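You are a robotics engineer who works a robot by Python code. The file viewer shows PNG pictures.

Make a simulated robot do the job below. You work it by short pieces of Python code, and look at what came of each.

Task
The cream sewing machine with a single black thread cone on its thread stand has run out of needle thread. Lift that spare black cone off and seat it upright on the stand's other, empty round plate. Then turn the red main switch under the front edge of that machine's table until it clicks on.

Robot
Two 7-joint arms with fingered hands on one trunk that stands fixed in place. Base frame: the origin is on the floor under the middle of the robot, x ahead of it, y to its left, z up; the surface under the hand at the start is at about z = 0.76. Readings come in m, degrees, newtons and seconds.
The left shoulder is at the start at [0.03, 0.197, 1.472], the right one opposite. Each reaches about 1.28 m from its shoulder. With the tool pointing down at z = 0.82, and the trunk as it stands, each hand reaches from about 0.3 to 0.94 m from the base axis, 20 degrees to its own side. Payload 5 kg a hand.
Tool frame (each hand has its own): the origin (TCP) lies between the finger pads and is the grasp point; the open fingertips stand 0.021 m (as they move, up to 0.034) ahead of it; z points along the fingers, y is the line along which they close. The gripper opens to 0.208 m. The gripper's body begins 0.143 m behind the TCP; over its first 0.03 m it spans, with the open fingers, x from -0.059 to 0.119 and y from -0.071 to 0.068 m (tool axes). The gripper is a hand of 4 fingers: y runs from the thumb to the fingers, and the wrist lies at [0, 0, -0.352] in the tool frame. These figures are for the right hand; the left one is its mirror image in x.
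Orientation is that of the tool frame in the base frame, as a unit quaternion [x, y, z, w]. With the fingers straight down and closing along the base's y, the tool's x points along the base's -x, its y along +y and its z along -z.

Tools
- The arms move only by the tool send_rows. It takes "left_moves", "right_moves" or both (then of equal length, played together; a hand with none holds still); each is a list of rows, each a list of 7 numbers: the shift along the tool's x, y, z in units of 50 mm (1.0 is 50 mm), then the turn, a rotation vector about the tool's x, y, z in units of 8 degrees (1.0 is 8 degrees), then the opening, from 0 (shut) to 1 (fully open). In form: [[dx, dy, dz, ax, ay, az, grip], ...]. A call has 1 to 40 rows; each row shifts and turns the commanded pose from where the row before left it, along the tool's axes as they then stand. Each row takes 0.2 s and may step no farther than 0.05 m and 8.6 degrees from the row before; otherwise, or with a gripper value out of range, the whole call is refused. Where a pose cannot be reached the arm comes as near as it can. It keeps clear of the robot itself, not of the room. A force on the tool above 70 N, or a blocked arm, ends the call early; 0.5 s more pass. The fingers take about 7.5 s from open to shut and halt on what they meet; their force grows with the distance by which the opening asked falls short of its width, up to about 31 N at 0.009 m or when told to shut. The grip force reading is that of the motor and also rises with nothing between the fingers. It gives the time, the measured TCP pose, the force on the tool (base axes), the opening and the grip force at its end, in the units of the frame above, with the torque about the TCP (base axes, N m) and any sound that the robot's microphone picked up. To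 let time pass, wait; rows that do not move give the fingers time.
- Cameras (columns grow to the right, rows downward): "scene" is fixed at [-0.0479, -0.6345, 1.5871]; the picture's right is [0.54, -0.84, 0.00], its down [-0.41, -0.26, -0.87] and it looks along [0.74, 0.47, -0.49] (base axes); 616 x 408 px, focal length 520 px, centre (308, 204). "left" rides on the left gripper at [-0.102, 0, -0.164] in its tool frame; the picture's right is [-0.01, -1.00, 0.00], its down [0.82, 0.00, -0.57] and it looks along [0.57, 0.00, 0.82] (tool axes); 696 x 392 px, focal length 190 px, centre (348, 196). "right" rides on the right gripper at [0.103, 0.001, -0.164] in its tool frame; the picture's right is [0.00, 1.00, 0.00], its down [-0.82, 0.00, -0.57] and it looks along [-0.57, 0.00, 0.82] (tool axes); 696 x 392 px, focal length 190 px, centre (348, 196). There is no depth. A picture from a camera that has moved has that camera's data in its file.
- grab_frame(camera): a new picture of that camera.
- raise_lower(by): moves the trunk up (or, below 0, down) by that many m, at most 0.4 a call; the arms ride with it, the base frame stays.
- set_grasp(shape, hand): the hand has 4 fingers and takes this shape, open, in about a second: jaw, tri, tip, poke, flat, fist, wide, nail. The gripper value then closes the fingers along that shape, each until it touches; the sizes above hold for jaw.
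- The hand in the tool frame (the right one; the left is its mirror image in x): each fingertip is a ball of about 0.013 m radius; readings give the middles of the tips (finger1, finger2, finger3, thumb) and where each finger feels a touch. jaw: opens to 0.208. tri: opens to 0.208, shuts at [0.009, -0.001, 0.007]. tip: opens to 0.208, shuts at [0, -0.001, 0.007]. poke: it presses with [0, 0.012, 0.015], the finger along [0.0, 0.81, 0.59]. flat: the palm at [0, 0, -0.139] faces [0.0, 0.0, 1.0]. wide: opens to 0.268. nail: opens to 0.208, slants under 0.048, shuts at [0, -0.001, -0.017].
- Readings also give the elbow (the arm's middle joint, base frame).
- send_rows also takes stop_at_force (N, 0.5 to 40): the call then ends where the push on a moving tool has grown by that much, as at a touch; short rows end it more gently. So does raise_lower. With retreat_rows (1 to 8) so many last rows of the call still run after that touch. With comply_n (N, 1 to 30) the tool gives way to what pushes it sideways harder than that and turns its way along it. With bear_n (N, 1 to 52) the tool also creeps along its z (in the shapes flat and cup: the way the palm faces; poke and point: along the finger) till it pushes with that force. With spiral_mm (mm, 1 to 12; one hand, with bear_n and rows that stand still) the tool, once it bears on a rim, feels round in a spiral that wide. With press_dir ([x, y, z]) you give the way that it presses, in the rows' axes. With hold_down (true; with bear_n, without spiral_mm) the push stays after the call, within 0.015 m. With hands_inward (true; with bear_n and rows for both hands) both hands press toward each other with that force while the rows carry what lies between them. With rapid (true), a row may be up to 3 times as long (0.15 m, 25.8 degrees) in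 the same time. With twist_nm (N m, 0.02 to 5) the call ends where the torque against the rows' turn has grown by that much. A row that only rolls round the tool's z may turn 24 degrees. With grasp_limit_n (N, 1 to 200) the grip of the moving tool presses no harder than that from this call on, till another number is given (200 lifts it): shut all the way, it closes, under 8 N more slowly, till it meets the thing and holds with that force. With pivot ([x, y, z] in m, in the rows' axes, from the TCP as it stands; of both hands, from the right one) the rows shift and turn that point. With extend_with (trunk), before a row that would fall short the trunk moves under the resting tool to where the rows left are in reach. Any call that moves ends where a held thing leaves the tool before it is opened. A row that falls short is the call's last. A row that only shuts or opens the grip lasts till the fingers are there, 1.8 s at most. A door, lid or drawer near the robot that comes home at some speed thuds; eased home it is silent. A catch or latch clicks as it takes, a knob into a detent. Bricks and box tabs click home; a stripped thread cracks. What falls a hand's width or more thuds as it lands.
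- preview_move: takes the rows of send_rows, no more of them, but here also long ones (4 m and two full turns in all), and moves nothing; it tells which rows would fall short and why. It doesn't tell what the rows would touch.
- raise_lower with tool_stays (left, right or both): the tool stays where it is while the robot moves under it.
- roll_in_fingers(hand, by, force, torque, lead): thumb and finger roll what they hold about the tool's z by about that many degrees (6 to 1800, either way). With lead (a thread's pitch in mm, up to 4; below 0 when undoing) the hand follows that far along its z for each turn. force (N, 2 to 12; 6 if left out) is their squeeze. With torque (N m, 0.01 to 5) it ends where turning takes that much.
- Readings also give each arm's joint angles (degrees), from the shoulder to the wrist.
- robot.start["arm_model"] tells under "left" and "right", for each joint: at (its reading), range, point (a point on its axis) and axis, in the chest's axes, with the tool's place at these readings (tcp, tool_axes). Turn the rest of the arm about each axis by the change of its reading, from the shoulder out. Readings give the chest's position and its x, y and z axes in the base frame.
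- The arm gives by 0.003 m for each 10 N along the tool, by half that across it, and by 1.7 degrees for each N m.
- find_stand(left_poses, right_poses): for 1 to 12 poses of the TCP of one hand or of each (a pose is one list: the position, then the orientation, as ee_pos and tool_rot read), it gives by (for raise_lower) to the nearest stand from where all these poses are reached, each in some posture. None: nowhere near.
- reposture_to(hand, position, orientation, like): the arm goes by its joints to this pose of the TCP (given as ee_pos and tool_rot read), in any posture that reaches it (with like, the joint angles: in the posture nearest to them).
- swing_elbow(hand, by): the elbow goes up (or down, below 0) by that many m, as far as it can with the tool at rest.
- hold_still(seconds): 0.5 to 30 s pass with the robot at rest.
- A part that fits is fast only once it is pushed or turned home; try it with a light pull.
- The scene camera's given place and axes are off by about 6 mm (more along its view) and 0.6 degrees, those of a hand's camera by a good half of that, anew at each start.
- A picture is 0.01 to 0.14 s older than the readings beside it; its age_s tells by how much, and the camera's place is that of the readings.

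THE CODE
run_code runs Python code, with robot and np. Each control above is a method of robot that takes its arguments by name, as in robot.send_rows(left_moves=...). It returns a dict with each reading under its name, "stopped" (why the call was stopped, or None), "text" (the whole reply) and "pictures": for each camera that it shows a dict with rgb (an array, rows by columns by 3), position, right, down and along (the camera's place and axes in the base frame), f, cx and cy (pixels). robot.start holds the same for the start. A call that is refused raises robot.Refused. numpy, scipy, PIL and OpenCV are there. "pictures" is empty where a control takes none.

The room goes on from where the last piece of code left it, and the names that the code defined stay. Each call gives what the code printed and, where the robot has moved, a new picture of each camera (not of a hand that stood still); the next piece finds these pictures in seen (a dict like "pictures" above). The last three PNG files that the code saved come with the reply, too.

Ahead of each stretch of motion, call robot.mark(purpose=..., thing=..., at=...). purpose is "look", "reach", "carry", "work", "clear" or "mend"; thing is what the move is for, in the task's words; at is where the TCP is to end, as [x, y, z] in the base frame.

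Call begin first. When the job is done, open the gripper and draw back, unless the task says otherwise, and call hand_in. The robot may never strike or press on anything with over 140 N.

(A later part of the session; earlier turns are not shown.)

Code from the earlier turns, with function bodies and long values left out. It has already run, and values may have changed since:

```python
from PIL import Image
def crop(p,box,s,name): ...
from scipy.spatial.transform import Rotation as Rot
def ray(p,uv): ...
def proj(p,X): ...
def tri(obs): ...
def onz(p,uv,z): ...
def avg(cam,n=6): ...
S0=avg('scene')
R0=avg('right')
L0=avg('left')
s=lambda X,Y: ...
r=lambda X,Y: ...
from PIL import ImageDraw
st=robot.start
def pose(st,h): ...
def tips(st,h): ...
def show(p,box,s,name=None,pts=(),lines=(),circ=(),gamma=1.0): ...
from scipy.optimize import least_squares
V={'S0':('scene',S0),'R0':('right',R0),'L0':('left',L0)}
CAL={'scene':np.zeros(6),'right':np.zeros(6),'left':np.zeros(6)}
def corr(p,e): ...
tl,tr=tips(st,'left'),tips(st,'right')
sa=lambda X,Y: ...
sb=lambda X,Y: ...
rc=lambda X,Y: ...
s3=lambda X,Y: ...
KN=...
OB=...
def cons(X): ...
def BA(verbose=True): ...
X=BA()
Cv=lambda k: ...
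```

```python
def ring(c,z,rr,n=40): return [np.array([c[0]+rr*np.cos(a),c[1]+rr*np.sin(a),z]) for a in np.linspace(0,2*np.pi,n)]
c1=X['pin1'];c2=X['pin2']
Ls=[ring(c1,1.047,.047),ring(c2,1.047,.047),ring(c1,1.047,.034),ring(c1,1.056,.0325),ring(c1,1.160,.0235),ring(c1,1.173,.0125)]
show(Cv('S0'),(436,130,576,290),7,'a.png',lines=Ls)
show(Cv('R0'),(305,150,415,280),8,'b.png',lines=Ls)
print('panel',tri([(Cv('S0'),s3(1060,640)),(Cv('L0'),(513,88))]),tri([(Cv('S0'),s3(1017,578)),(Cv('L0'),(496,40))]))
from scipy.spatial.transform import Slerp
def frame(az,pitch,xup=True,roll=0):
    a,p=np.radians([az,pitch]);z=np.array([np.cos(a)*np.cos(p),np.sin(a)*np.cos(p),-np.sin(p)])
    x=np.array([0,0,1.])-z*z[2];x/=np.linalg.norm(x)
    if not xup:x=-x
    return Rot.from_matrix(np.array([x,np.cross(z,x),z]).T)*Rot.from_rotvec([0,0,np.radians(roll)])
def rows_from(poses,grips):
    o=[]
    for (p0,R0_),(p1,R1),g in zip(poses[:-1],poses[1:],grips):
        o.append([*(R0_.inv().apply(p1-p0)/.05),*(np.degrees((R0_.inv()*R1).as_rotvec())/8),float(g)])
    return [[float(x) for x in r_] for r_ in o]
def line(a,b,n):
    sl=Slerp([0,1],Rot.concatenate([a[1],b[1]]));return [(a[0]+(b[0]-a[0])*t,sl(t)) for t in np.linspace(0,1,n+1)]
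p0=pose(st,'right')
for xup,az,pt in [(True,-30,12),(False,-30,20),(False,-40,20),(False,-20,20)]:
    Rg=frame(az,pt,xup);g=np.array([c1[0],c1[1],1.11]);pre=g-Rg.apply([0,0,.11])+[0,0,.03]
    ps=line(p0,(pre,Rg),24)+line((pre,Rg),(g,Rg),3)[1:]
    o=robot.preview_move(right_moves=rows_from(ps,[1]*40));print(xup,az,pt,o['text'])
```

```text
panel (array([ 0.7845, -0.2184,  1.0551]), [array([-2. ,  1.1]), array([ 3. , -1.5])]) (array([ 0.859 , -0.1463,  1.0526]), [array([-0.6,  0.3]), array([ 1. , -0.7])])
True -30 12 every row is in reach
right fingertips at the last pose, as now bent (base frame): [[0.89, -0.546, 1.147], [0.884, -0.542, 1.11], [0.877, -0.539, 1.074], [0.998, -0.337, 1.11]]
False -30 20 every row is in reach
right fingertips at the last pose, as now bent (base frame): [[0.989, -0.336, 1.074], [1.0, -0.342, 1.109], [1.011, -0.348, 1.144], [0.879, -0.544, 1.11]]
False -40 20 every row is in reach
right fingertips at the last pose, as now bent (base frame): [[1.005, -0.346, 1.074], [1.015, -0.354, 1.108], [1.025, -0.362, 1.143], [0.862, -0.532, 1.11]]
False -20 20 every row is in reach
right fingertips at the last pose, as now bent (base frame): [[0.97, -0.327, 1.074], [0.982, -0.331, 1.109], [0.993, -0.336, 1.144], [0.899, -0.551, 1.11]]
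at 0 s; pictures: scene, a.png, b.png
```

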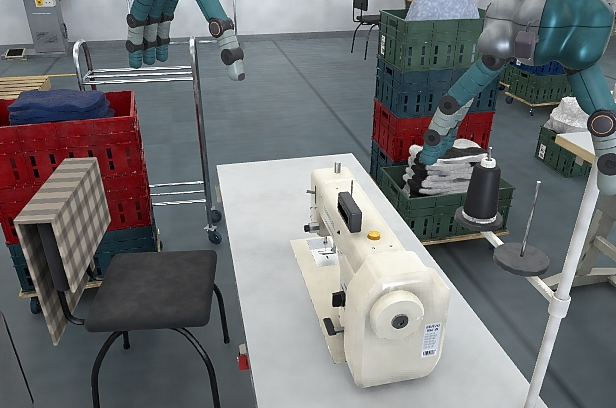

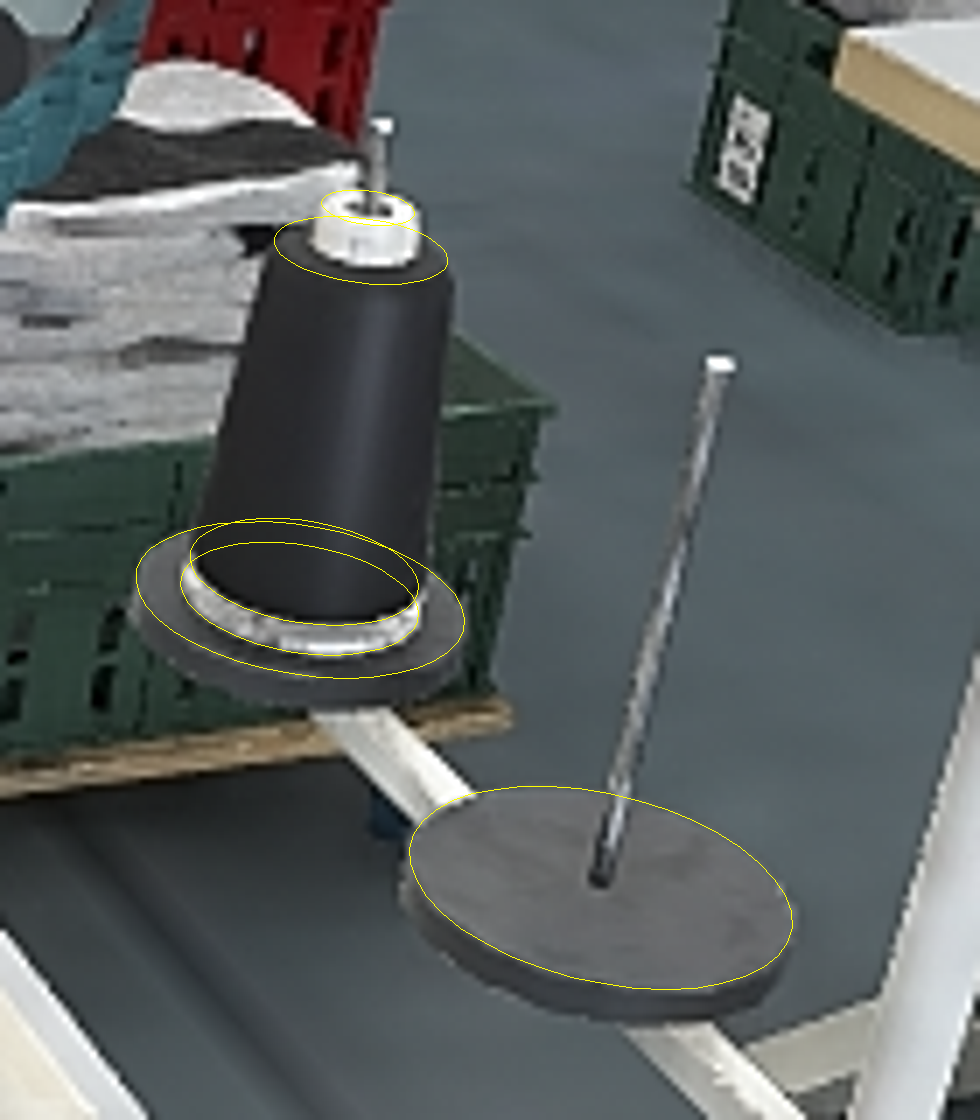

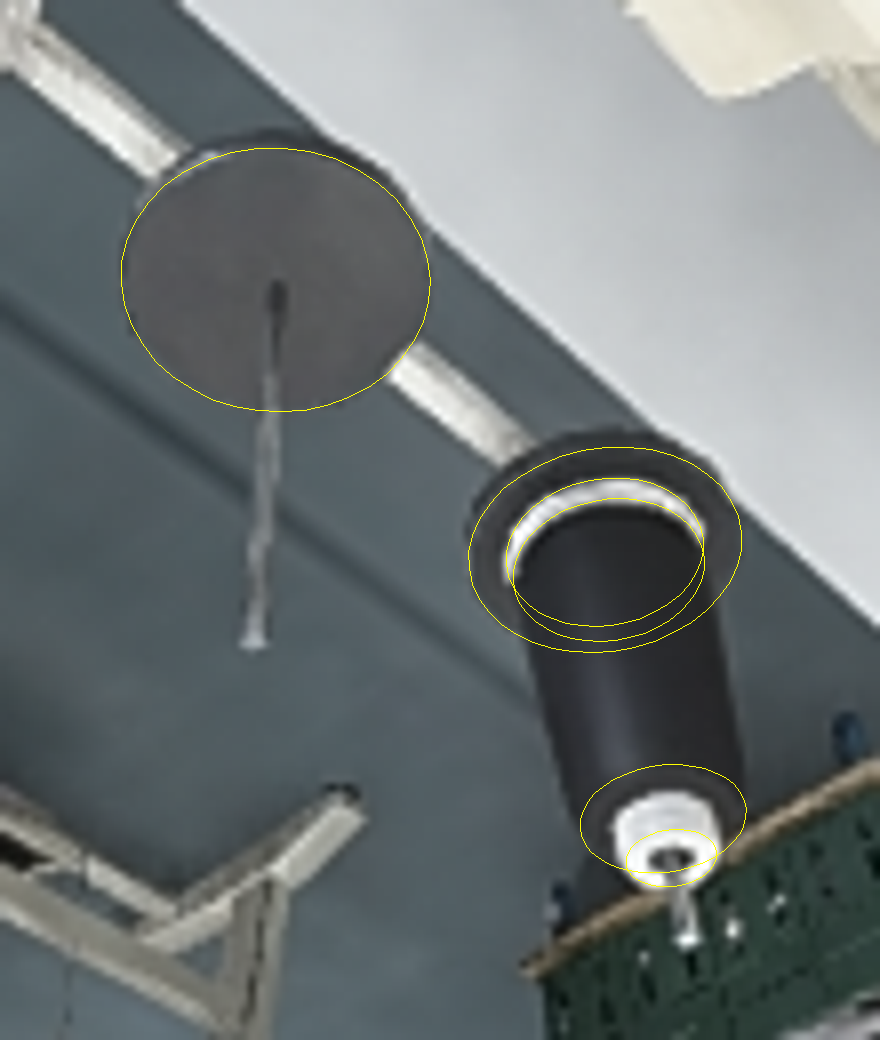

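```python
for a,b in [((1128,757),(655,420)),((1243,753),(412,612)),((1270,842),(292,465)),((1150,846),(520,255))]:
    print('housing',tri([(Cv('S0'),s3(*a)),(Cv('R0'),rc(*b))]))
def bez(cp,t):
    cp=[np.array(c,float) for c in cp]
    while len(cp)>1: cp=[a+(b-a)*t for a,b in zip(cp[:-1],cp[1:])]
    return cp[0]
def ease(n,k=0.6):
    t=np.linspace(0,1,n+1);return (1-k)*t+k*(3*t**2-2*t**3)
def curve(a,b,mids,n,k=.6):
    sl=Slerp([0,1],Rot.concatenate([a[1],b[1]]));return [(bez([a[0],*mids,b[0]],t),sl(min(1,t))) for t in ease(n,k)]
def handpts(w,sg=1):
    h=w/2+.014;o=[]
    for x in(-.037,0,.037):
        o+=[((x,h,.008),.014),((x,.045+.5*h,-.05),.018),((x,.04+.25*h,-.09),.018),((x,.04,-.13),.03),((x,.04,-.18),.033),((x,-.04,-.14),.035),((x,-.04,-.18),.035)]
    o+=[((0,-h,.006),.016),((0,-.02-.82*h,-.02),.018),((0,-.045-.5*h,-.055),.021),((0,-.045-.25*h,-.09),.02),((.103*sg,0,-.164),.022),((0,0,-.25),.055),((0,0,-.3),.055),((0,0,-.352),.065)]
    return np.array([a for a,b in o]),np.array([b for a,b in o])
def segd(Pn,a,b):
    a,b=np.array(a,float),np.array(b,float);t=np.clip((Pn-a)@(b-a)/((b-a)@(b-a)),0,1);return np.linalg.norm(Pn-a-t[:,None]*(b-a),axis=1)
pole=np.array([.743,-.631])
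def clear(ps,ws):
    for (p,R),w in zip(ps,ws):
        h,rr=handpts(w);H=p+R.apply(h)
        print(p,round(w,3),'pole %.3f pin2 %.3f cone %.3f top %.3f low %.3f'%((segd(H,[*pole,.76],[*pole,1.8])-rr-.012).min(),(segd(H,[*c2[:2],1.04],c2)-rr-.003).min(),(segd(H,[*c1[:2],1.04],[*c1[:2],1.16])-rr-.033).min(),min((segd(H,[*pole,z],[*(pole+.25),z])-rr-.01).min() for z in np.arange(1.45,1.7,.02)),(H[:,2]-rr).min()))
Rg=frame(-45,20,False);g=np.array([c1[0],c1[1],1.108])-Rg.apply([0,0,.004]);pre=g-Rg.apply([0,0,.085])+[0,0,.005]
ps=curve(p0,(pre,Rg),[[.685,-.42,1.28],pre-Rg.apply([0,0,.07])+[-.02,-.02,.02]],20)
ws=[max(.11,.208-.0055*max(0,i-1)) for i in range(21)]
clear(ps,ws)
rows=rows_from(ps,[.11/.208]*20)
print(np.abs(np.array(rows)).max(0));print(robot.preview_move(right_moves=rows)['text'])
```

```text
housing (array([ 0.6935, -0.3159,  1.0502]), [array([-1.3, -1.1]), array([-1.7, -0.1])])
housing (array([ 0.7597, -0.3664,  1.0328]), [array([-1.1, -0.7]), array([-1.1, -0. ])])
housing (array([ 0.721 , -0.4035,  1.0015]), [array([-0.8, -0.4]), array([-0.8,  0. ])])
housing (array([ 0.6545, -0.352 ,  1.0206]), [array([-0.9, -0.6]), array([-1.,  0.])])
[ 0.6847 -0.5283  1.2864] 0.208 pole 0.019 pin2 0.172 cone 0.199 top 0.014 low 1.264
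[ 0.6849 -0.5205  1.2858] 0.208 pole 0.029 pin2 0.169 cone 0.197 top 0.025 low 1.262
[ 0.6859 -0.5103  1.2845] 0.202 pole 0.033 pin2 0.165 cone 0.195 top 0.038 low 1.257
[ 0.6881 -0.4982  1.2823] 0.197 pole 0.037 pin2 0.159 cone 0.190 top 0.052 low 1.252
[ 0.6919 -0.4847  1.2788] 0.192 pole 0.044 pin2 0.153 cone 0.185 top 0.067 low 1.244
[ 0.6976 -0.4704  1.274 ] 0.186 pole 0.052 pin2 0.146 cone 0.177 top 0.083 low 1.236
[ 0.7054 -0.4557  1.2676] 0.18 pole 0.063 pin2 0.138 cone 0.169 top 0.099 low 1.226
[ 0.7153 -0.4412  1.2597] 0.175 pole 0.075 pin2 0.129 cone 0.159 top 0.116 low 1.214
[ 0.7272 -0.4273  1.2505] 0.169 pole 0.088 pin2 0.120 cone 0.148 top 0.131 low 1.202
[ 0.7408 -0.4146  1.2402] 0.164 pole 0.101 pin2 0.112 cone 0.136 top 0.147 low 1.189
[ 0.7557 -0.4032  1.229 ] 0.159 pole 0.114 pin2 0.105 cone 0.125 top 0.161 low 1.176
[ 0.7715 -0.3935  1.2173] 0.153 pole 0.126 pin2 0.099 cone 0.113 top 0.175 low 1.163
[ 0.7875 -0.3858  1.2056] 0.147 pole 0.138 pin2 0.095 cone 0.103 top 0.188 low 1.150
[ 0.8034 -0.3799  1.1941] 0.142 pole 0.149 pin2 0.094 cone 0.093 top 0.201 low 1.138
[ 0.8185 -0.3761  1.1833] 0.137 pole 0.159 pin2 0.094 cone 0.084 top 0.212 low 1.128
[ 0.8325 -0.374   1.1735] 0.131 pole 0.168 pin2 0.095 cone 0.076 top 0.223 low 1.118
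[ 0.8449 -0.3734  1.1648] 0.126 pole 0.175 pin2 0.096 cone 0.068 top 0.232 low 1.110
[ 0.8557 -0.3741  1.1574] 0.12 pole 0.181 pin2 0.097 cone 0.062 top 0.241 low 1.104
[ 0.8645 -0.3756  1.1514] 0.114 pole 0.186 pin2 0.098 cone 0.056 top 0.247 low 1.098
[ 0.8714 -0.3774  1.1467] 0.11 pole 0.189 pin2 0.098 cone 0.051 top 0.252 low 1.089
[ 0.8764 -0.3792  1.1434] 0.11 pole 0.190 pin2 0.097 cone 0.048 top 0.253 low 1.081
[0.1018 0.3435 0.297  0.223  0.5368 0.3169 0.5288]
every row is in reach
right fingertips at the last pose, as now bent (base frame): [[0.954, -0.294, 1.107], [0.963, -0.303, 1.142], [0.972, -0.311, 1.177], [0.795, -0.467, 1.143]]
at 0 s; pictures: scene
```

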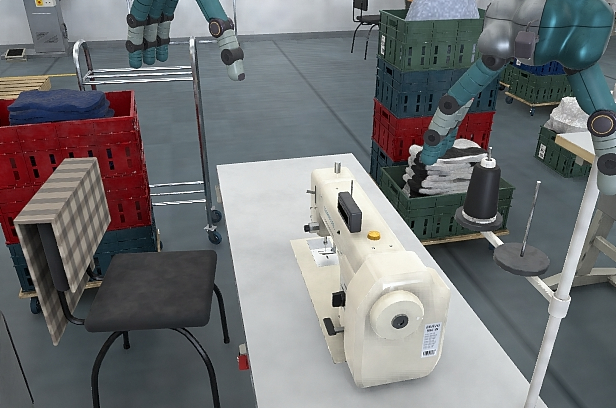

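```python
Rg=frame(-45,22,False);g=np.array([c1[0],c1[1],1.108])-Rg.apply([0,0,.004]);pre=g-Rg.apply([0,0,.085])+[0,0,.003]
ps=curve(p0,(pre,Rg),[[.685,-.42,1.28],pre-Rg.apply([0,0,.07])+[-.02,-.02,.02]],20)
CMD={'right':p0,'left':pose(st,'left')}
def go(h,ps,grip,**kw):
    global last
    n=len(ps)-1;gs=grip if hasattr(grip,'__len__') else [grip]*n
    last=robot.send_rows(**{h+'_moves':rows_from(ps,gs)},**kw)
    CMD[h]=ps[-1] if not last['stopped'] else pose(last,h)
    print('\n'.join(l for l in last['text'].split('\n') if not l.startswith('left' if h=='right' else 'right')))
    p,R=pose(last,h);print('err',p-ps[-1][0],np.degrees((R*ps[-1][1].inv()).as_rotvec()))
    return last
robot.mark(purpose='reach',thing='black thread cone',at=g.tolist())
o=go('right',ps,.11/.208)
```

```text
time_s: 5.5
right_ee_pos: [0.8746, -0.3811, 1.1454]
right_tool_rot: [0.315, 0.767, -0.214, 0.516]
right_contact_force: [-0.2, 0.2, -0.5]
right_wrist_torque: [-0.01, 0.01, 0.0]
right_grip_width: 0.109
right_grasp_force: 0.1
right_shape: jaw
right_fingertips: [[0.0377, 0.0669, 0.0085], [0.0003, 0.0671, 0.0086], [-0.0362, 0.0668, 0.0073], [0.0001, -0.0697, 0.0058]]
right_joint angles: [-15.5, 61.6, -22.1, 103.3, -123.1, 57.4, 72.9]
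right_elbow: [0.4576, -0.1678, 1.6874]
right joints allow a turn about the tool's z of: [150.0, -330.0]
trunk travel left (down, up): [-0.324, 0.166]
chest position: [0.0068, -0.0003, 1.4694]
chest axes: [[1.0, 0.0, -0.0045], [0.0, 1.0, 0.0001], [0.0045, -0.0001, 1.0]]
err [-0.0026 -0.0011  0.0011] [-0.0853  0.174   0.2214]
at 6 s; pictures: scene, right
```

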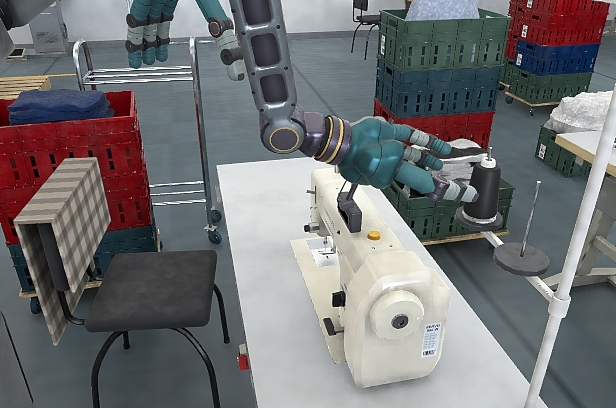

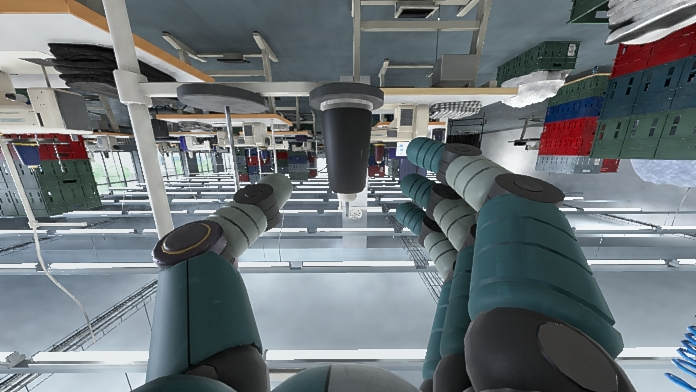

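```python
R1=avg('right');S1=avg('scene');V['R1']=('right',R1);V['S1']=('scene',S1);st1=last
Ls=[ring(c1,1.047,.047),ring(c2,1.047,.047),ring(c1,1.047,.034),ring(c1,1.158,.025),ring(c1,1.173,.0125),[X['base2'],X['pin2']]]
show(Cv('R1'),(290,70,400,230),7,'a.png',lines=Ls,pts=[X['pin1']])
show(Cv('R1'),(165,70,295,230),7,'b.png',pts=[X['base2'],X['pin2']])
show(Cv('S1'),(300,90,560,290),5,'c.png',circ=[(t,.013) for t in tips(st1,'right')],pts=[Cv('R1')['position']])
print(Cv('R1')['position'],R1['position'])
```

```text
[ 0.7483 -0.2513  1.1106] [ 0.7419 -0.2454  1.1138]
at 6 s; pictures: a.png, b.png, c.png
```

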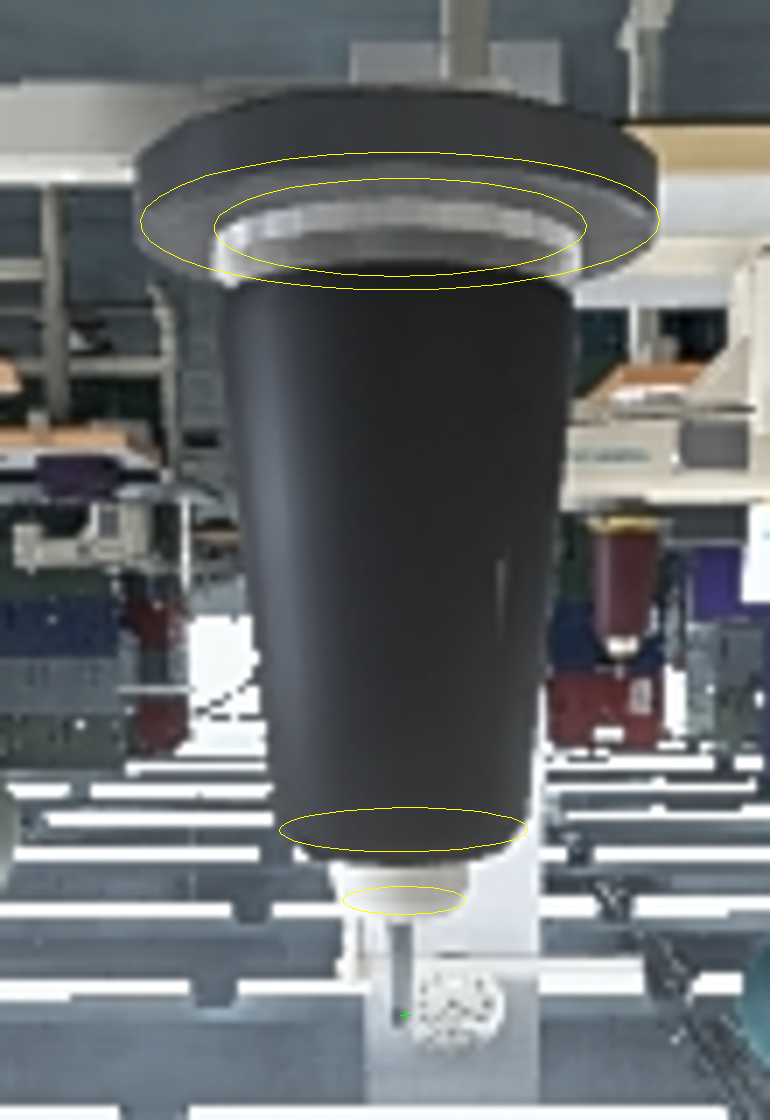

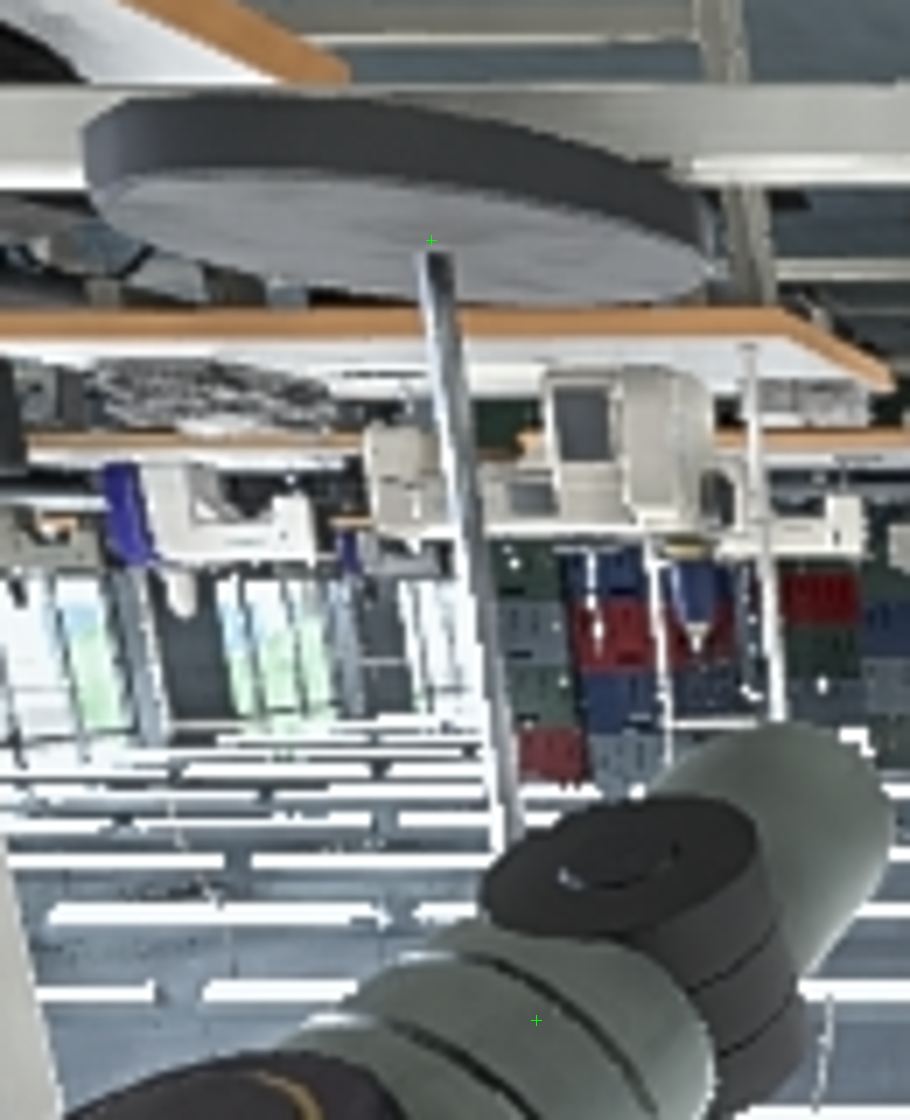

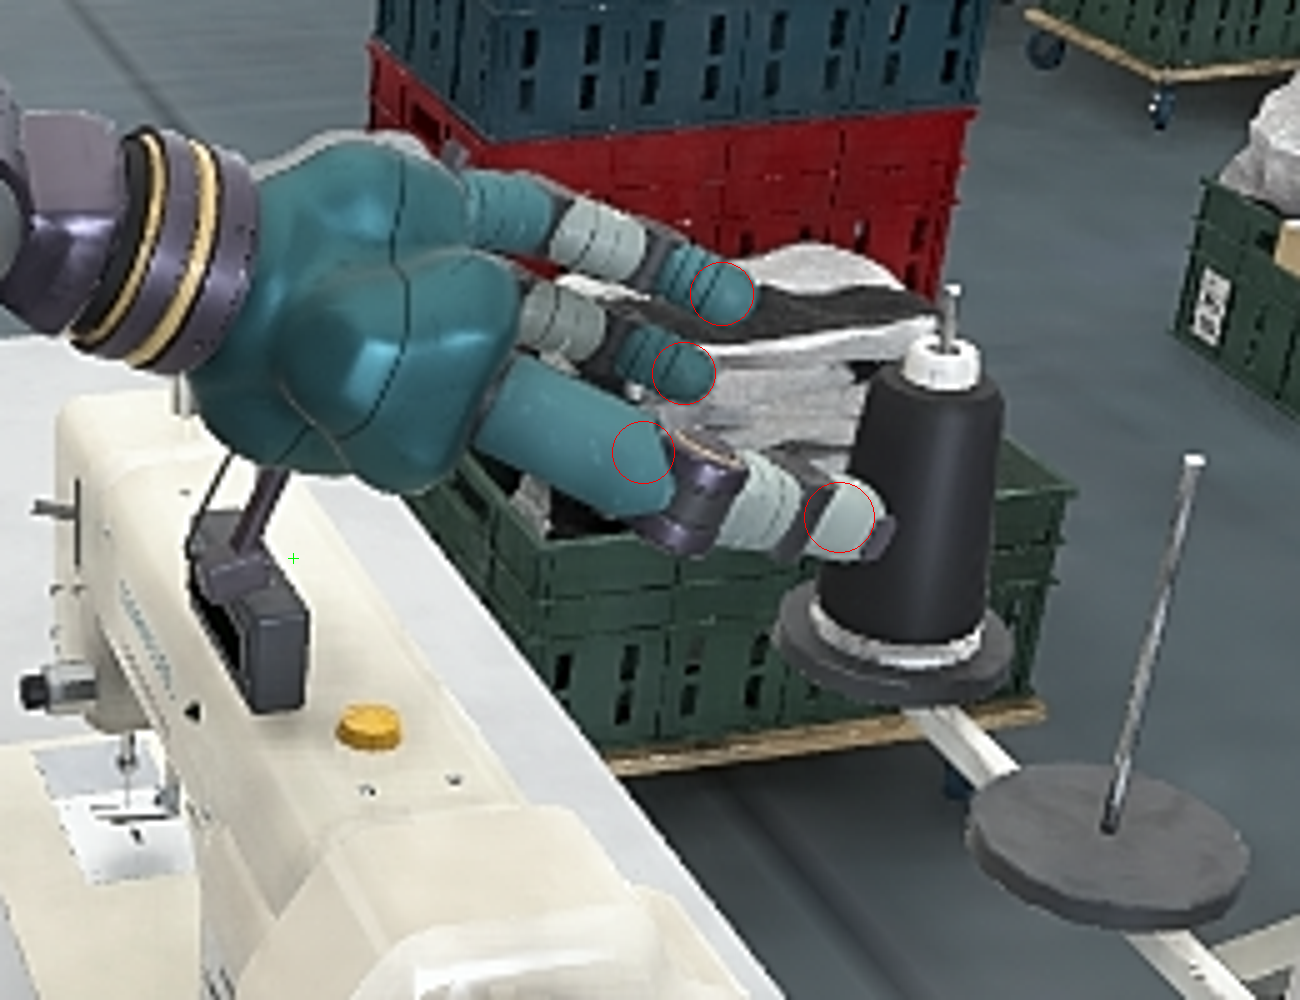

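```python
ra=lambda X,Y:(290+X/7,70+Y/7); rb=lambda X,Y:(165+X/7,70+Y/7); sc=lambda X,Y:(300+X/5,90+Y/5)
OB['pin1'].append(('R1',ra(400,1024)));OB['ctop'].append(('R1',ra(403,908),.7));OB['base2'].append(('R1',rb(435,254)))
t1=tips(st1,'right')
KN+=[('S1',t1[2],sc(725,294),.7),('S1',t1[1],sc(683,371),.7)]
X=BA();c1=X['pin1'];c2=X['pin2'];zp=X['base2'][2]
g=np.array([c1[0],c1[1],zp+.060])-Rg.apply([0,-.001,.007]);print(g)
ps=curve(CMD['right'],(g,Rg),[],6)
o=go('right',ps,[.11/.208]*3+[.088/.208]*3)
```

```text
scene [ 0.0033  0.0049 -0.0048] [0.7219 0.2377 0.1413]
right [-0.0003 -0.005   0.0063] [0.3181 0.0121 0.3417]
left [-0.0006  0.002  -0.0007] [-0.0748  0.5595  0.0273]
pin1 [ 0.9337 -0.4391  1.1991] [0.0008 0.001  0.0008] [[0.1, -0.1], [0.1, -0.1], [-0.0, -0.1]]
ctop [ 0.935  -0.4393  1.1741] [0.0012 0.001  0.0011] [[0.0, -0.3], [0.0, -0.2], [-0.0, -0.2]]
pin2 [ 0.8247 -0.5489  1.1991] [0.0009 0.0009 0.0011] [[0.1, -0.0], [0.1, -0.1]]
base2 [ 0.8247 -0.5489  1.0486] [0.0009 0.001  0.0013] [[-0.4, 0.1], [-0.2, 0.1], [0.1, -0.1], [-0.1, -0.0]]
sc1 [ 0.7538 -0.2867  1.013 ] [0.0014 0.001  0.0014] [[-0.0, -0.0], [-0.1, 0.2], [-0.1, 0.1]]
sc2 [ 0.78   -0.3131  1.0126] [0.0014 0.001  0.0014] [[-0.0, -0.1], [-0.2, 0.1], [-0.1, 0.1]]
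yel [ 0.7928 -0.2686  1.0203] [0.0024 0.0017 0.0025] [[0.3, 0.2], [0.5, 0.1]]
hw [ 0.6363 -0.3987  0.9633] [0.0017 0.0011 0.002 ] [[0.0, 0.0], [0.1, 0.0]]
lab1 [ 0.7058 -0.4245  0.9205] [0.002  0.0013 0.0024] [[0.3, 0.1], [0.7, -0.0]]
lab2 [ 0.7288 -0.4496  0.918 ] [0.0021 0.0011 0.0024] [[-0.1, -0.0], [-0.3, 0.0]]
ntc [ 2.4136 -0.4105  0.7444] [0.1673 0.015  0.0608] [[0.1, -0.1], [0.2, -0.2]]
crl [ 4.2956 -0.1556 -0.0583] [0.6398 0.0691 0.2511] [[-0.1, 0.0], [-0.2, 0.1]]
sw [ 0.6256 -0.0333  0.6756] [0.0027 0.0024 0.0037] [[-0.0, 0.0], [0.1, -0.0]]
[[-0.1, 0.3], [0.2, -0.2], [-0.1, -0.8], [-0.3, 0.7], [0.1, 0.9], [-2.4, 0.9], [-1.4, 1.0], [0.7, 0.5], [-0.3, -0.8], [-0.7, 0.1], [-0.0, 0.6]]
[ 0.9298 -0.4338  1.1113]
time_s: 7.2
right_ee_pos: [0.9289, -0.434, 1.1135]
right_tool_rot: [0.317, 0.766, -0.215, 0.516]
right_contact_force: [-0.1, 0.0, -0.8]
right_wrist_torque: [-0.01, -0.01, 0.01]
right_grip_width: 0.0849
right_grasp_force: 0.0
right_shape: jaw
right_fingertips: [[0.0373, 0.0562, 0.0078], [0.0004, 0.0561, 0.0085], [-0.037, 0.0558, 0.0081], [0.0005, -0.0574, 0.0043]]
right_joint angles: [-9.8, 66.1, -23.2, 92.7, -125.1, 52.4, 70.6]
right_elbow: [0.482, -0.1945, 1.6404]
right joints allow a turn about the tool's z of: [150.0, -330.0]
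trunk travel left (down, up): [-0.324, 0.166]
chest position: [0.0072, -0.0006, 1.4694]
chest axes: [[1.0, 0.0, -0.0047], [0.0, 1.0, 0.0002], [0.0047, -0.0002, 1.0]]
err [-0.0009 -0.0002  0.0022] [-0.0792  0.1021 -0.0497]
at 7 s; pictures: scene, right
```

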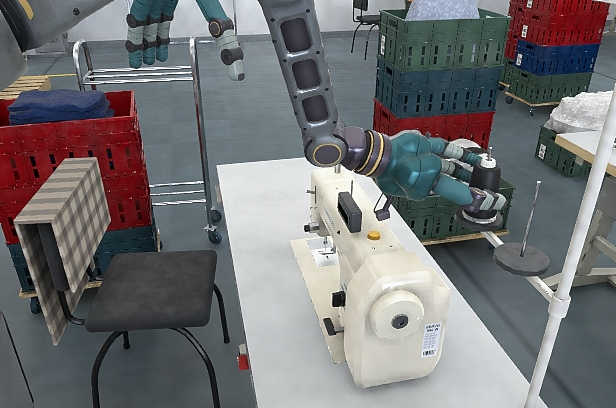

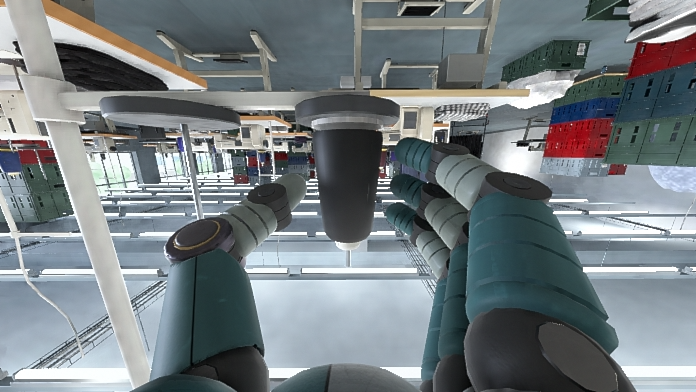

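```python
R2=avg('right');V['R2']=('right',R2);st2=last
o=go('right',[CMD['right']]*3,0.0,grasp_limit_n=12)
R3=avg('right');V['R3']=('right',R3);S3=avg('scene');V['S3']=('scene',S3);st3=last
def conel(c,z): return [ring(c,z,.034),ring(c,z+.011,.034),ring(c,z+.109,.025),ring(c,z+.1255,.0125)]
a=show(Cv('R2'),(280,80,420,280),5,lines=conel(c1,zp),pts=[c1]);b=show(Cv('R3'),(280,80,420,280),5,lines=conel(c1,zp),pts=[c1])
def side(ims,name):
    im=Image.new('RGB',(sum(i.width for i in ims),max(i.height for i in ims)));x=0
    for i in ims: im.paste(i,(x,0));x+=i.width
    im.save(name)
side([a,b],'a.png')
show(Cv('S3'),(436,130,576,290),6,'b.png',lines=conel(c1,zp))
show(Cv('R2'),(90,80,250,280),5,'c.png',lines=[[X['base2'],X['pin2']]])
```

```text
time_s: 10.2
right_ee_pos: [0.9292, -0.434, 1.1134]
right_tool_rot: [0.316, 0.767, -0.214, 0.516]
right_contact_force: [-0.2, 0.1, 0.3]
right_mean force: [-0.04, -0.01, 0.07]
right_wrist_torque: [0.01, 0.01, 0.03]
right_grip_width: 0.0515
right_grasp_force: 11.8
right_shape: jaw
right_fingertips: [[0.0366, 0.0388, 0.0096], [0.0004, 0.039, 0.0092], [-0.0365, 0.0325, 0.0081], [-0.0001, -0.0418, 0.0048]]
right_touch: [[0.0372, 0.0289, 0.0108], [0.001, 0.028, 0.0088], [-0.0353, 0.0221, 0.0059], [0.0002, -0.03, 0.0074]]
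right_joint angles: [-9.7, 66.1, -23.2, 92.7, -125.2, 52.3, 70.7]
right_elbow: [0.4786, -0.1974, 1.6412]
right joints allow a turn about the tool's z of: [150.0, -330.0]
trunk travel left (down, up): [-0.324, 0.166]
chest position: [0.0071, -0.0006, 1.4694]
chest axes: [[1.0, 0.0, -0.0047], [0.0, 1.0, 0.0003], [0.0047, -0.0003, 1.0]]
err [-0.0006 -0.0002  0.0021] [-0.0261  0.1494  0.1336]
at 10 s; pictures: scene, right, a.png, b.png, c.png
```

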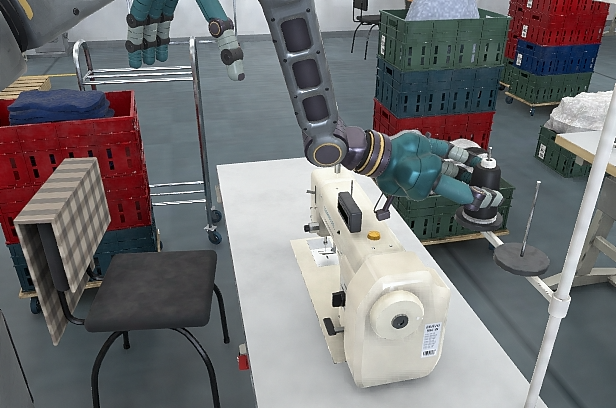

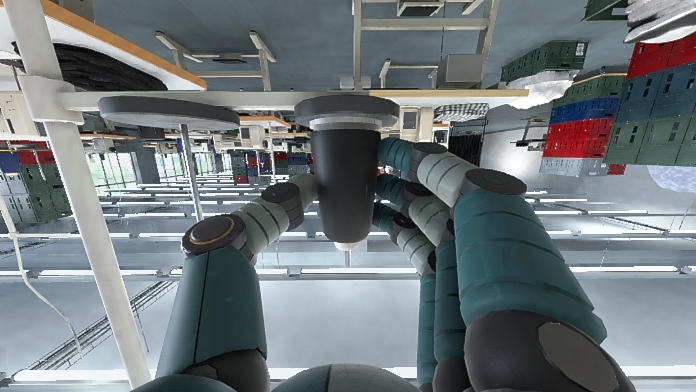

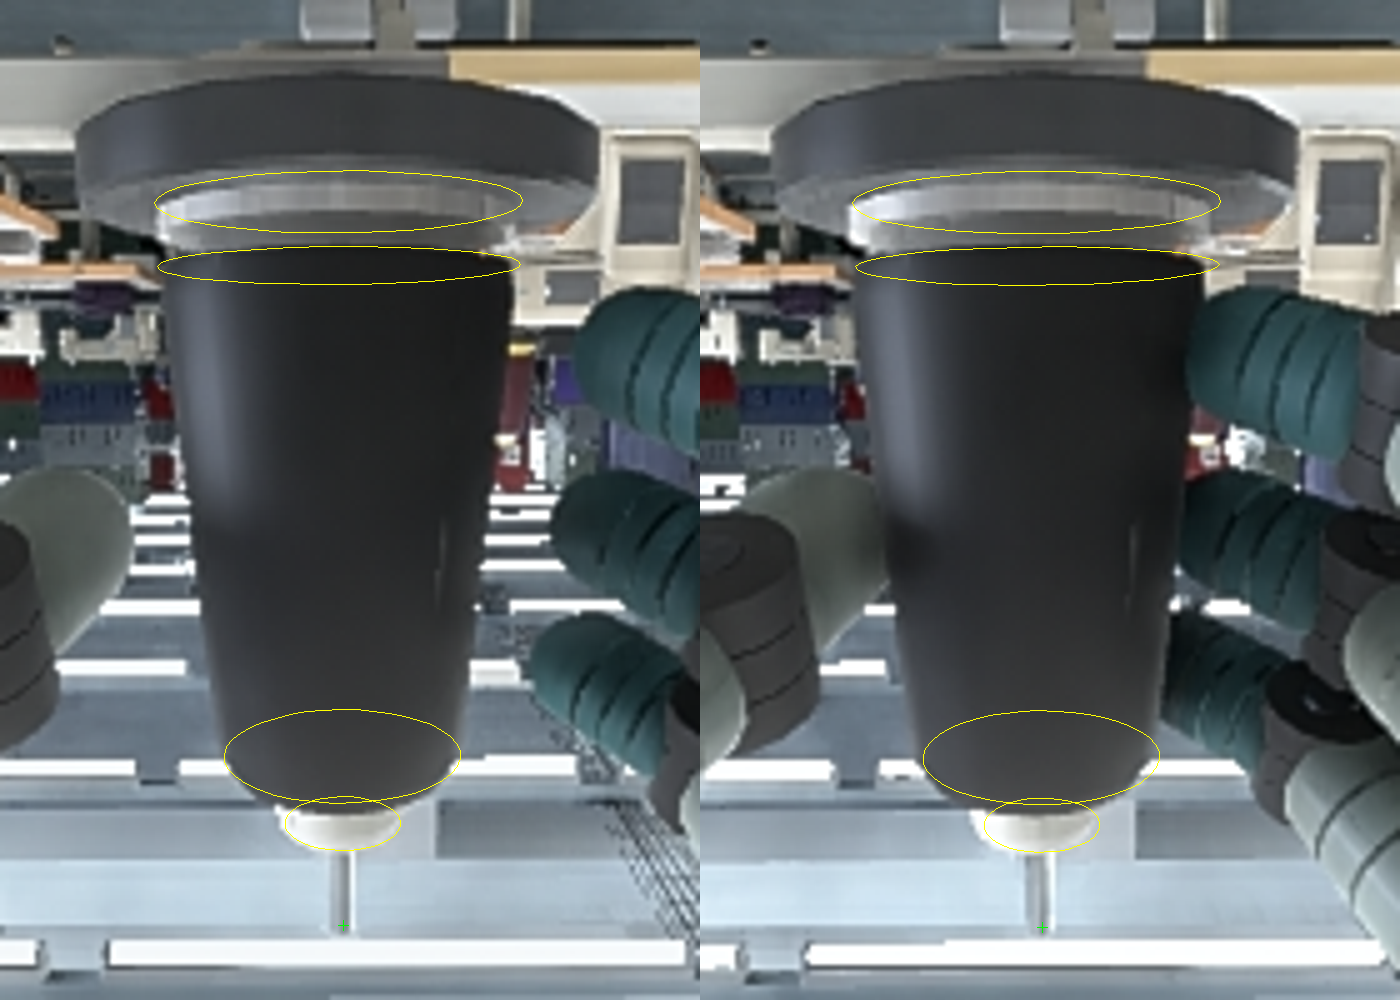

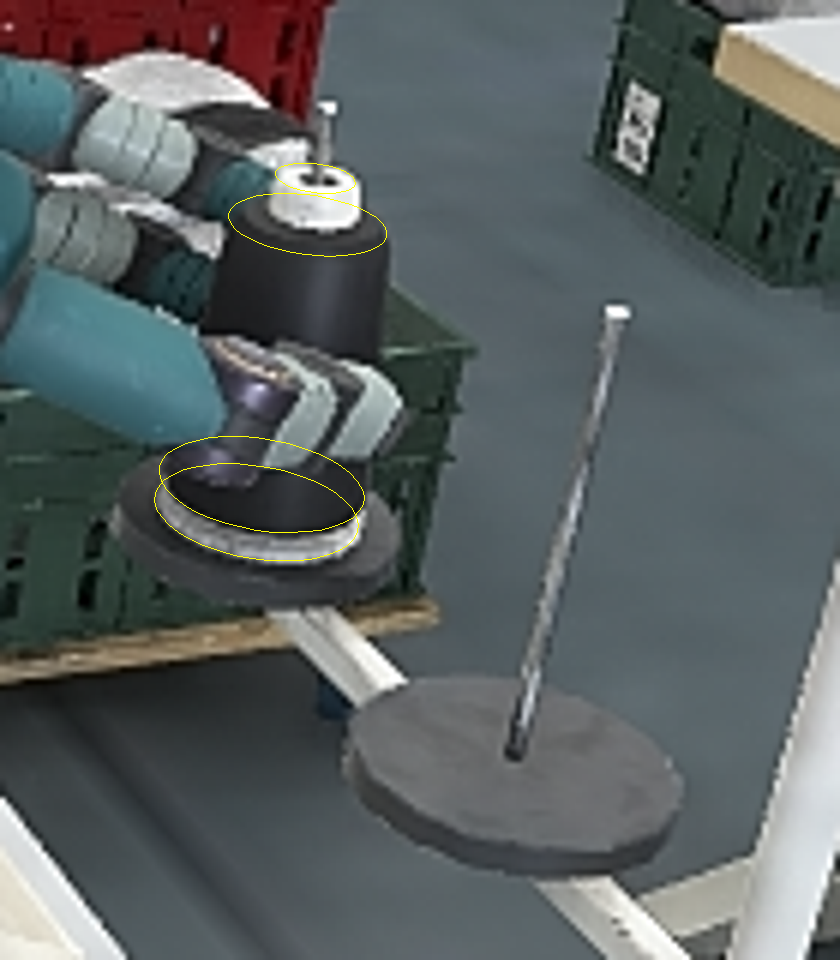

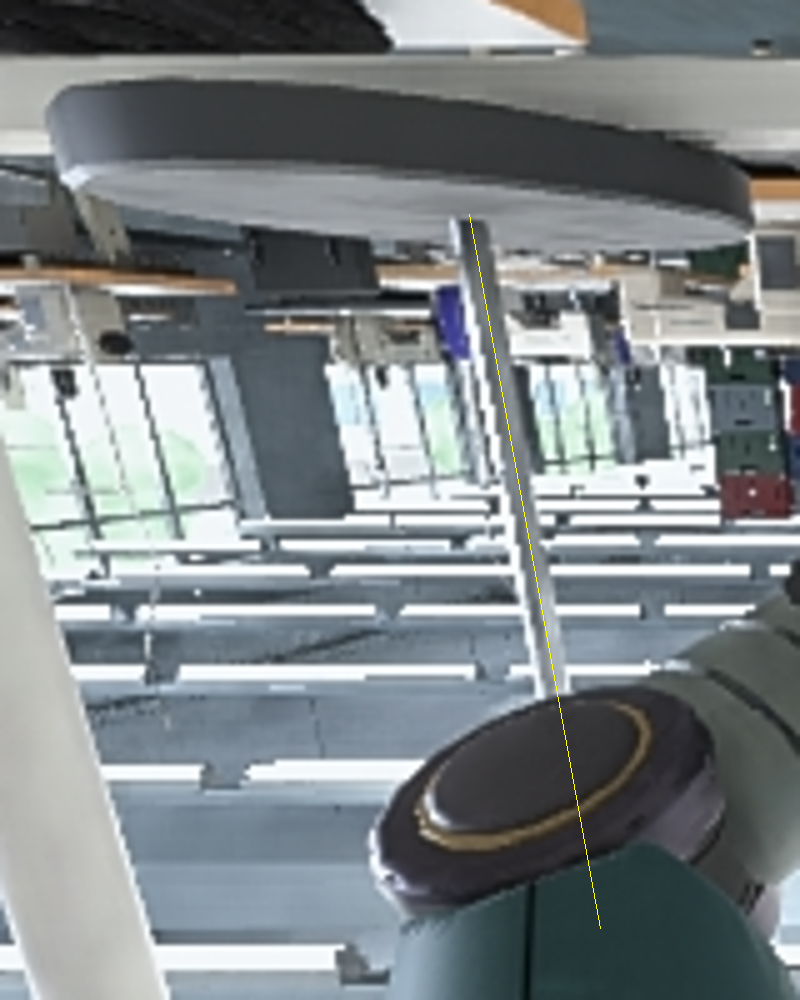

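```python
d12=np.array([*(c2-c1)[:2],0])
robot.mark(purpose='carry',thing='black thread cone',at=(g+d12).tolist())
up=g+[0,0,.170]
ps=curve(CMD['right'],(up,Rg),[],14)
print(robot.preview_move(right_moves=rows_from(ps+curve(ps[-1],(up+d12,Rg),[],8)[1:],[0]*22))['text'])
o=go('right',ps,0.0)
R4=avg('right');V['R4']=('right',R4);S4=avg('scene');V['S4']=('scene',S4);st4=last
def held(stx):
    p3,R3_=pose(st3,'right');p,R=pose(stx,'right')
    return [[p+(R*R3_.inv()).apply(q-p3) for q in L] for L in conel(c1,zp+.001)]
show(Cv('R4'),(160,70,420,280),5,'a.png',lines=held(st4),pts=[c1,c2])
show(Cv('S4'),(436,60,576,220),6,'b.png',lines=held(st4),pts=[c1,c2])
```

```text
every row is in reach
right fingertips at the last pose, as now bent (base frame): [[0.843, -0.511, 1.246], [0.853, -0.521, 1.28], [0.858, -0.534, 1.315], [0.793, -0.576, 1.282]]
time_s: 13.4
right_ee_pos: [0.9287, -0.4345, 1.2831]
right_tool_rot: [0.317, 0.767, -0.214, 0.515]
right_contact_force: [-0.1, -0.5, -1.8]
right_wrist_torque: [0.04, 0.02, 0.04]
right_grip_width: 0.0515
right_grasp_force: 11.7
right_shape: jaw
right_fingertips: [[0.0366, 0.0388, 0.0096], [0.0004, 0.039, 0.0092], [-0.0365, 0.0325, 0.0081], [-0.0001, -0.0418, 0.0048]]
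right_touch: [[0.0374, 0.0293, 0.0123], [0.0012, 0.0281, 0.0078], [-0.035, 0.0223, 0.006], [0.0003, -0.0298, 0.0065]]
right_joint angles: [-16.1, 49.9, -25.0, 99.0, -118.3, 48.0, 57.6]
right_elbow: [0.4114, -0.2059, 1.7674]
right joints allow a turn about the tool's z of: [130.0, -320.0]
trunk travel left (down, up): [-0.324, 0.166]
chest position: [0.0063, 0.0002, 1.4706]
chest axes: [[1.0, 0.0, -0.0046], [0.0, 1.0, 0.0004], [0.0046, -0.0004, 1.0]]
err [-0.0011 -0.0007  0.0018] [0.0695 0.2127 0.0213]
at 13 s; pictures: scene, right, a.png, b.png
```

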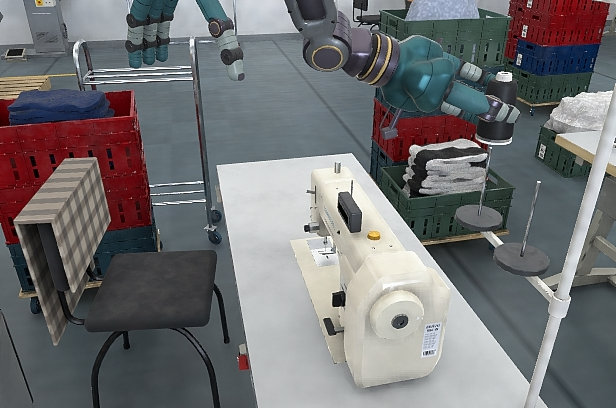

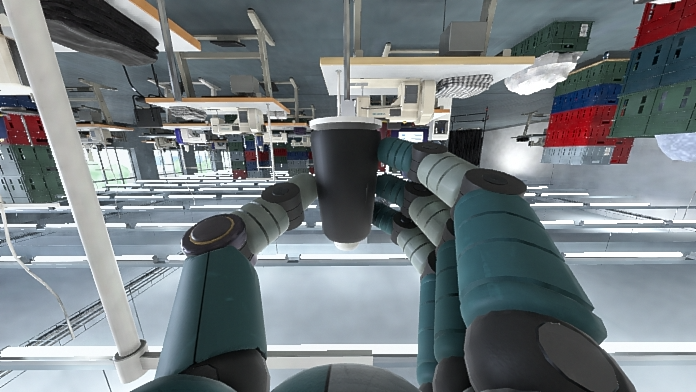

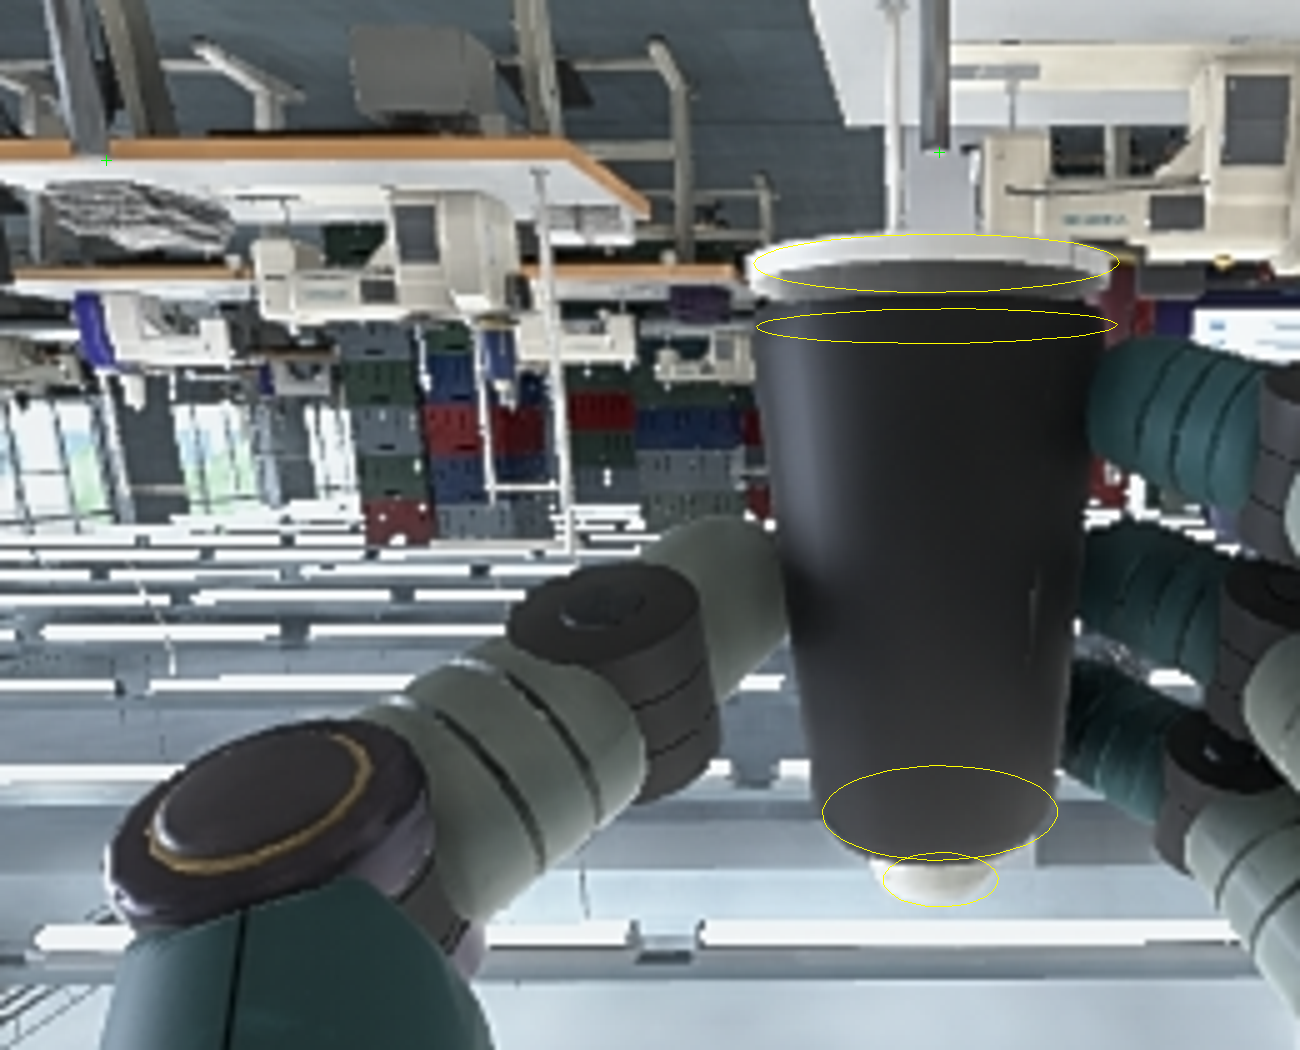

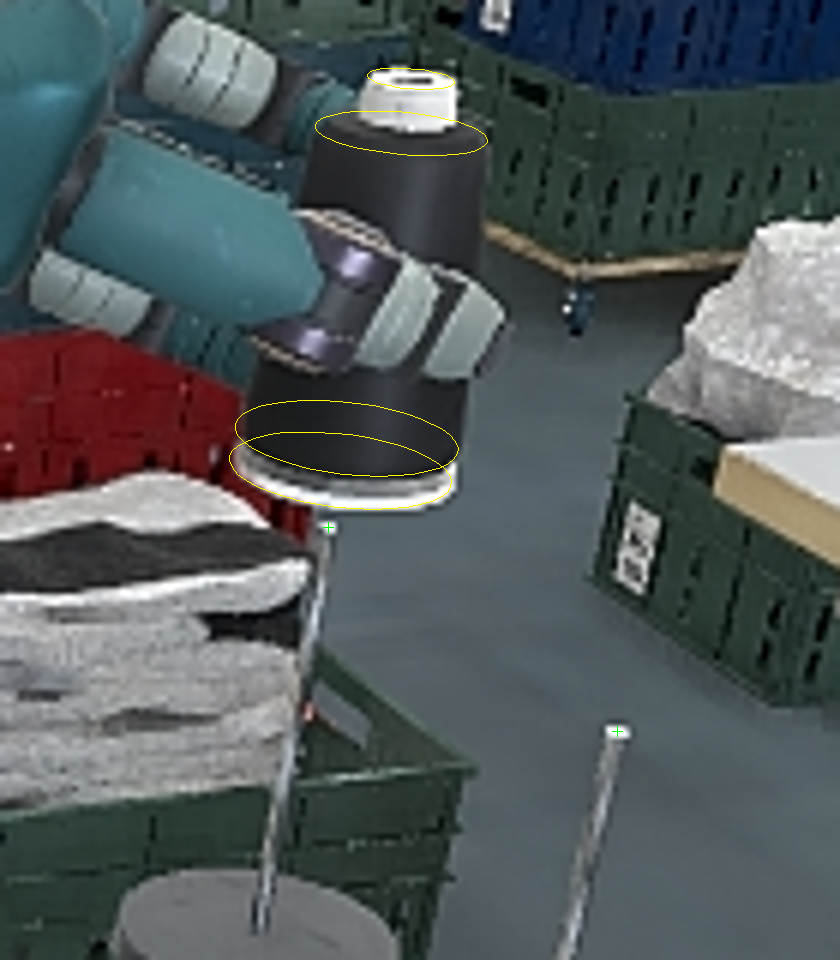

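```python
ov=up+d12+[-.0003,-.0003,-.008]
ps=curve(CMD['right'],(ov,Rg),[up+d12*.8+[0,0,.006]],9)
o=go('right',ps,0.0)
R5=avg('right');V['R5']=('right',R5);S5=avg('scene');V['S5']=('scene',S5);st5=last
a=show(Cv('R4'),(300,70,396,150),7,lines=held(st4),pts=[c1,c2]);b=show(Cv('R5'),(300,70,396,150),7,lines=held(st5),pts=[c1,c2]);side([a,b],'a.png')
show(Cv('S5'),(490,90,600,220),8,'b.png',lines=held(st5),pts=[c1,c2])
print(np.mean(held(st5)[0][:-1],0),np.mean(held(st5)[3][:-1],0),c2)
```

```text
time_s: 16.3
right_ee_pos: [0.8205, -0.5436, 1.2756]
right_tool_rot: [0.317, 0.767, -0.215, 0.515]
right_contact_force: [-0.5, 0.8, -1.1]
right_wrist_torque: [-0.01, 0.01, 0.02]
right_grip_width: 0.0515
right_grasp_force: 11.9
right_shape: jaw
right_fingertips: [[0.0366, 0.0388, 0.0096], [0.0004, 0.039, 0.0092], [-0.0365, 0.0325, 0.0081], [-0.0001, -0.0418, 0.0048]]
right_touch: [[0.037, 0.0289, 0.0118], [0.0017, 0.0284, 0.0079], [-0.0349, 0.0216, 0.006], [-0.0002, -0.0301, 0.0066]]
right_joint angles: [-9.5, 40.8, -28.0, 115.0, -137.8, 50.4, 71.8]
right_elbow: [0.3721, -0.2779, 1.798]
right joints allow a turn about the tool's z of: [170.0, -300.0]
trunk travel left (down, up): [-0.324, 0.166]
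chest position: [0.0066, -0.0007, 1.4702]
chest axes: [[1.0, 0.0, -0.0044], [0.0, 1.0, 0.0008], [0.0044, -0.0008, 1.0]]
err [-0.      0.0003  0.0023] [-0.0183  0.249  -0.0379]
[ 0.8249 -0.5487  1.2118] [ 0.8251 -0.5487  1.3373] [ 0.8247 -0.5489  1.1991]
at 16 s; pictures: scene, right, a.png, b.png
```

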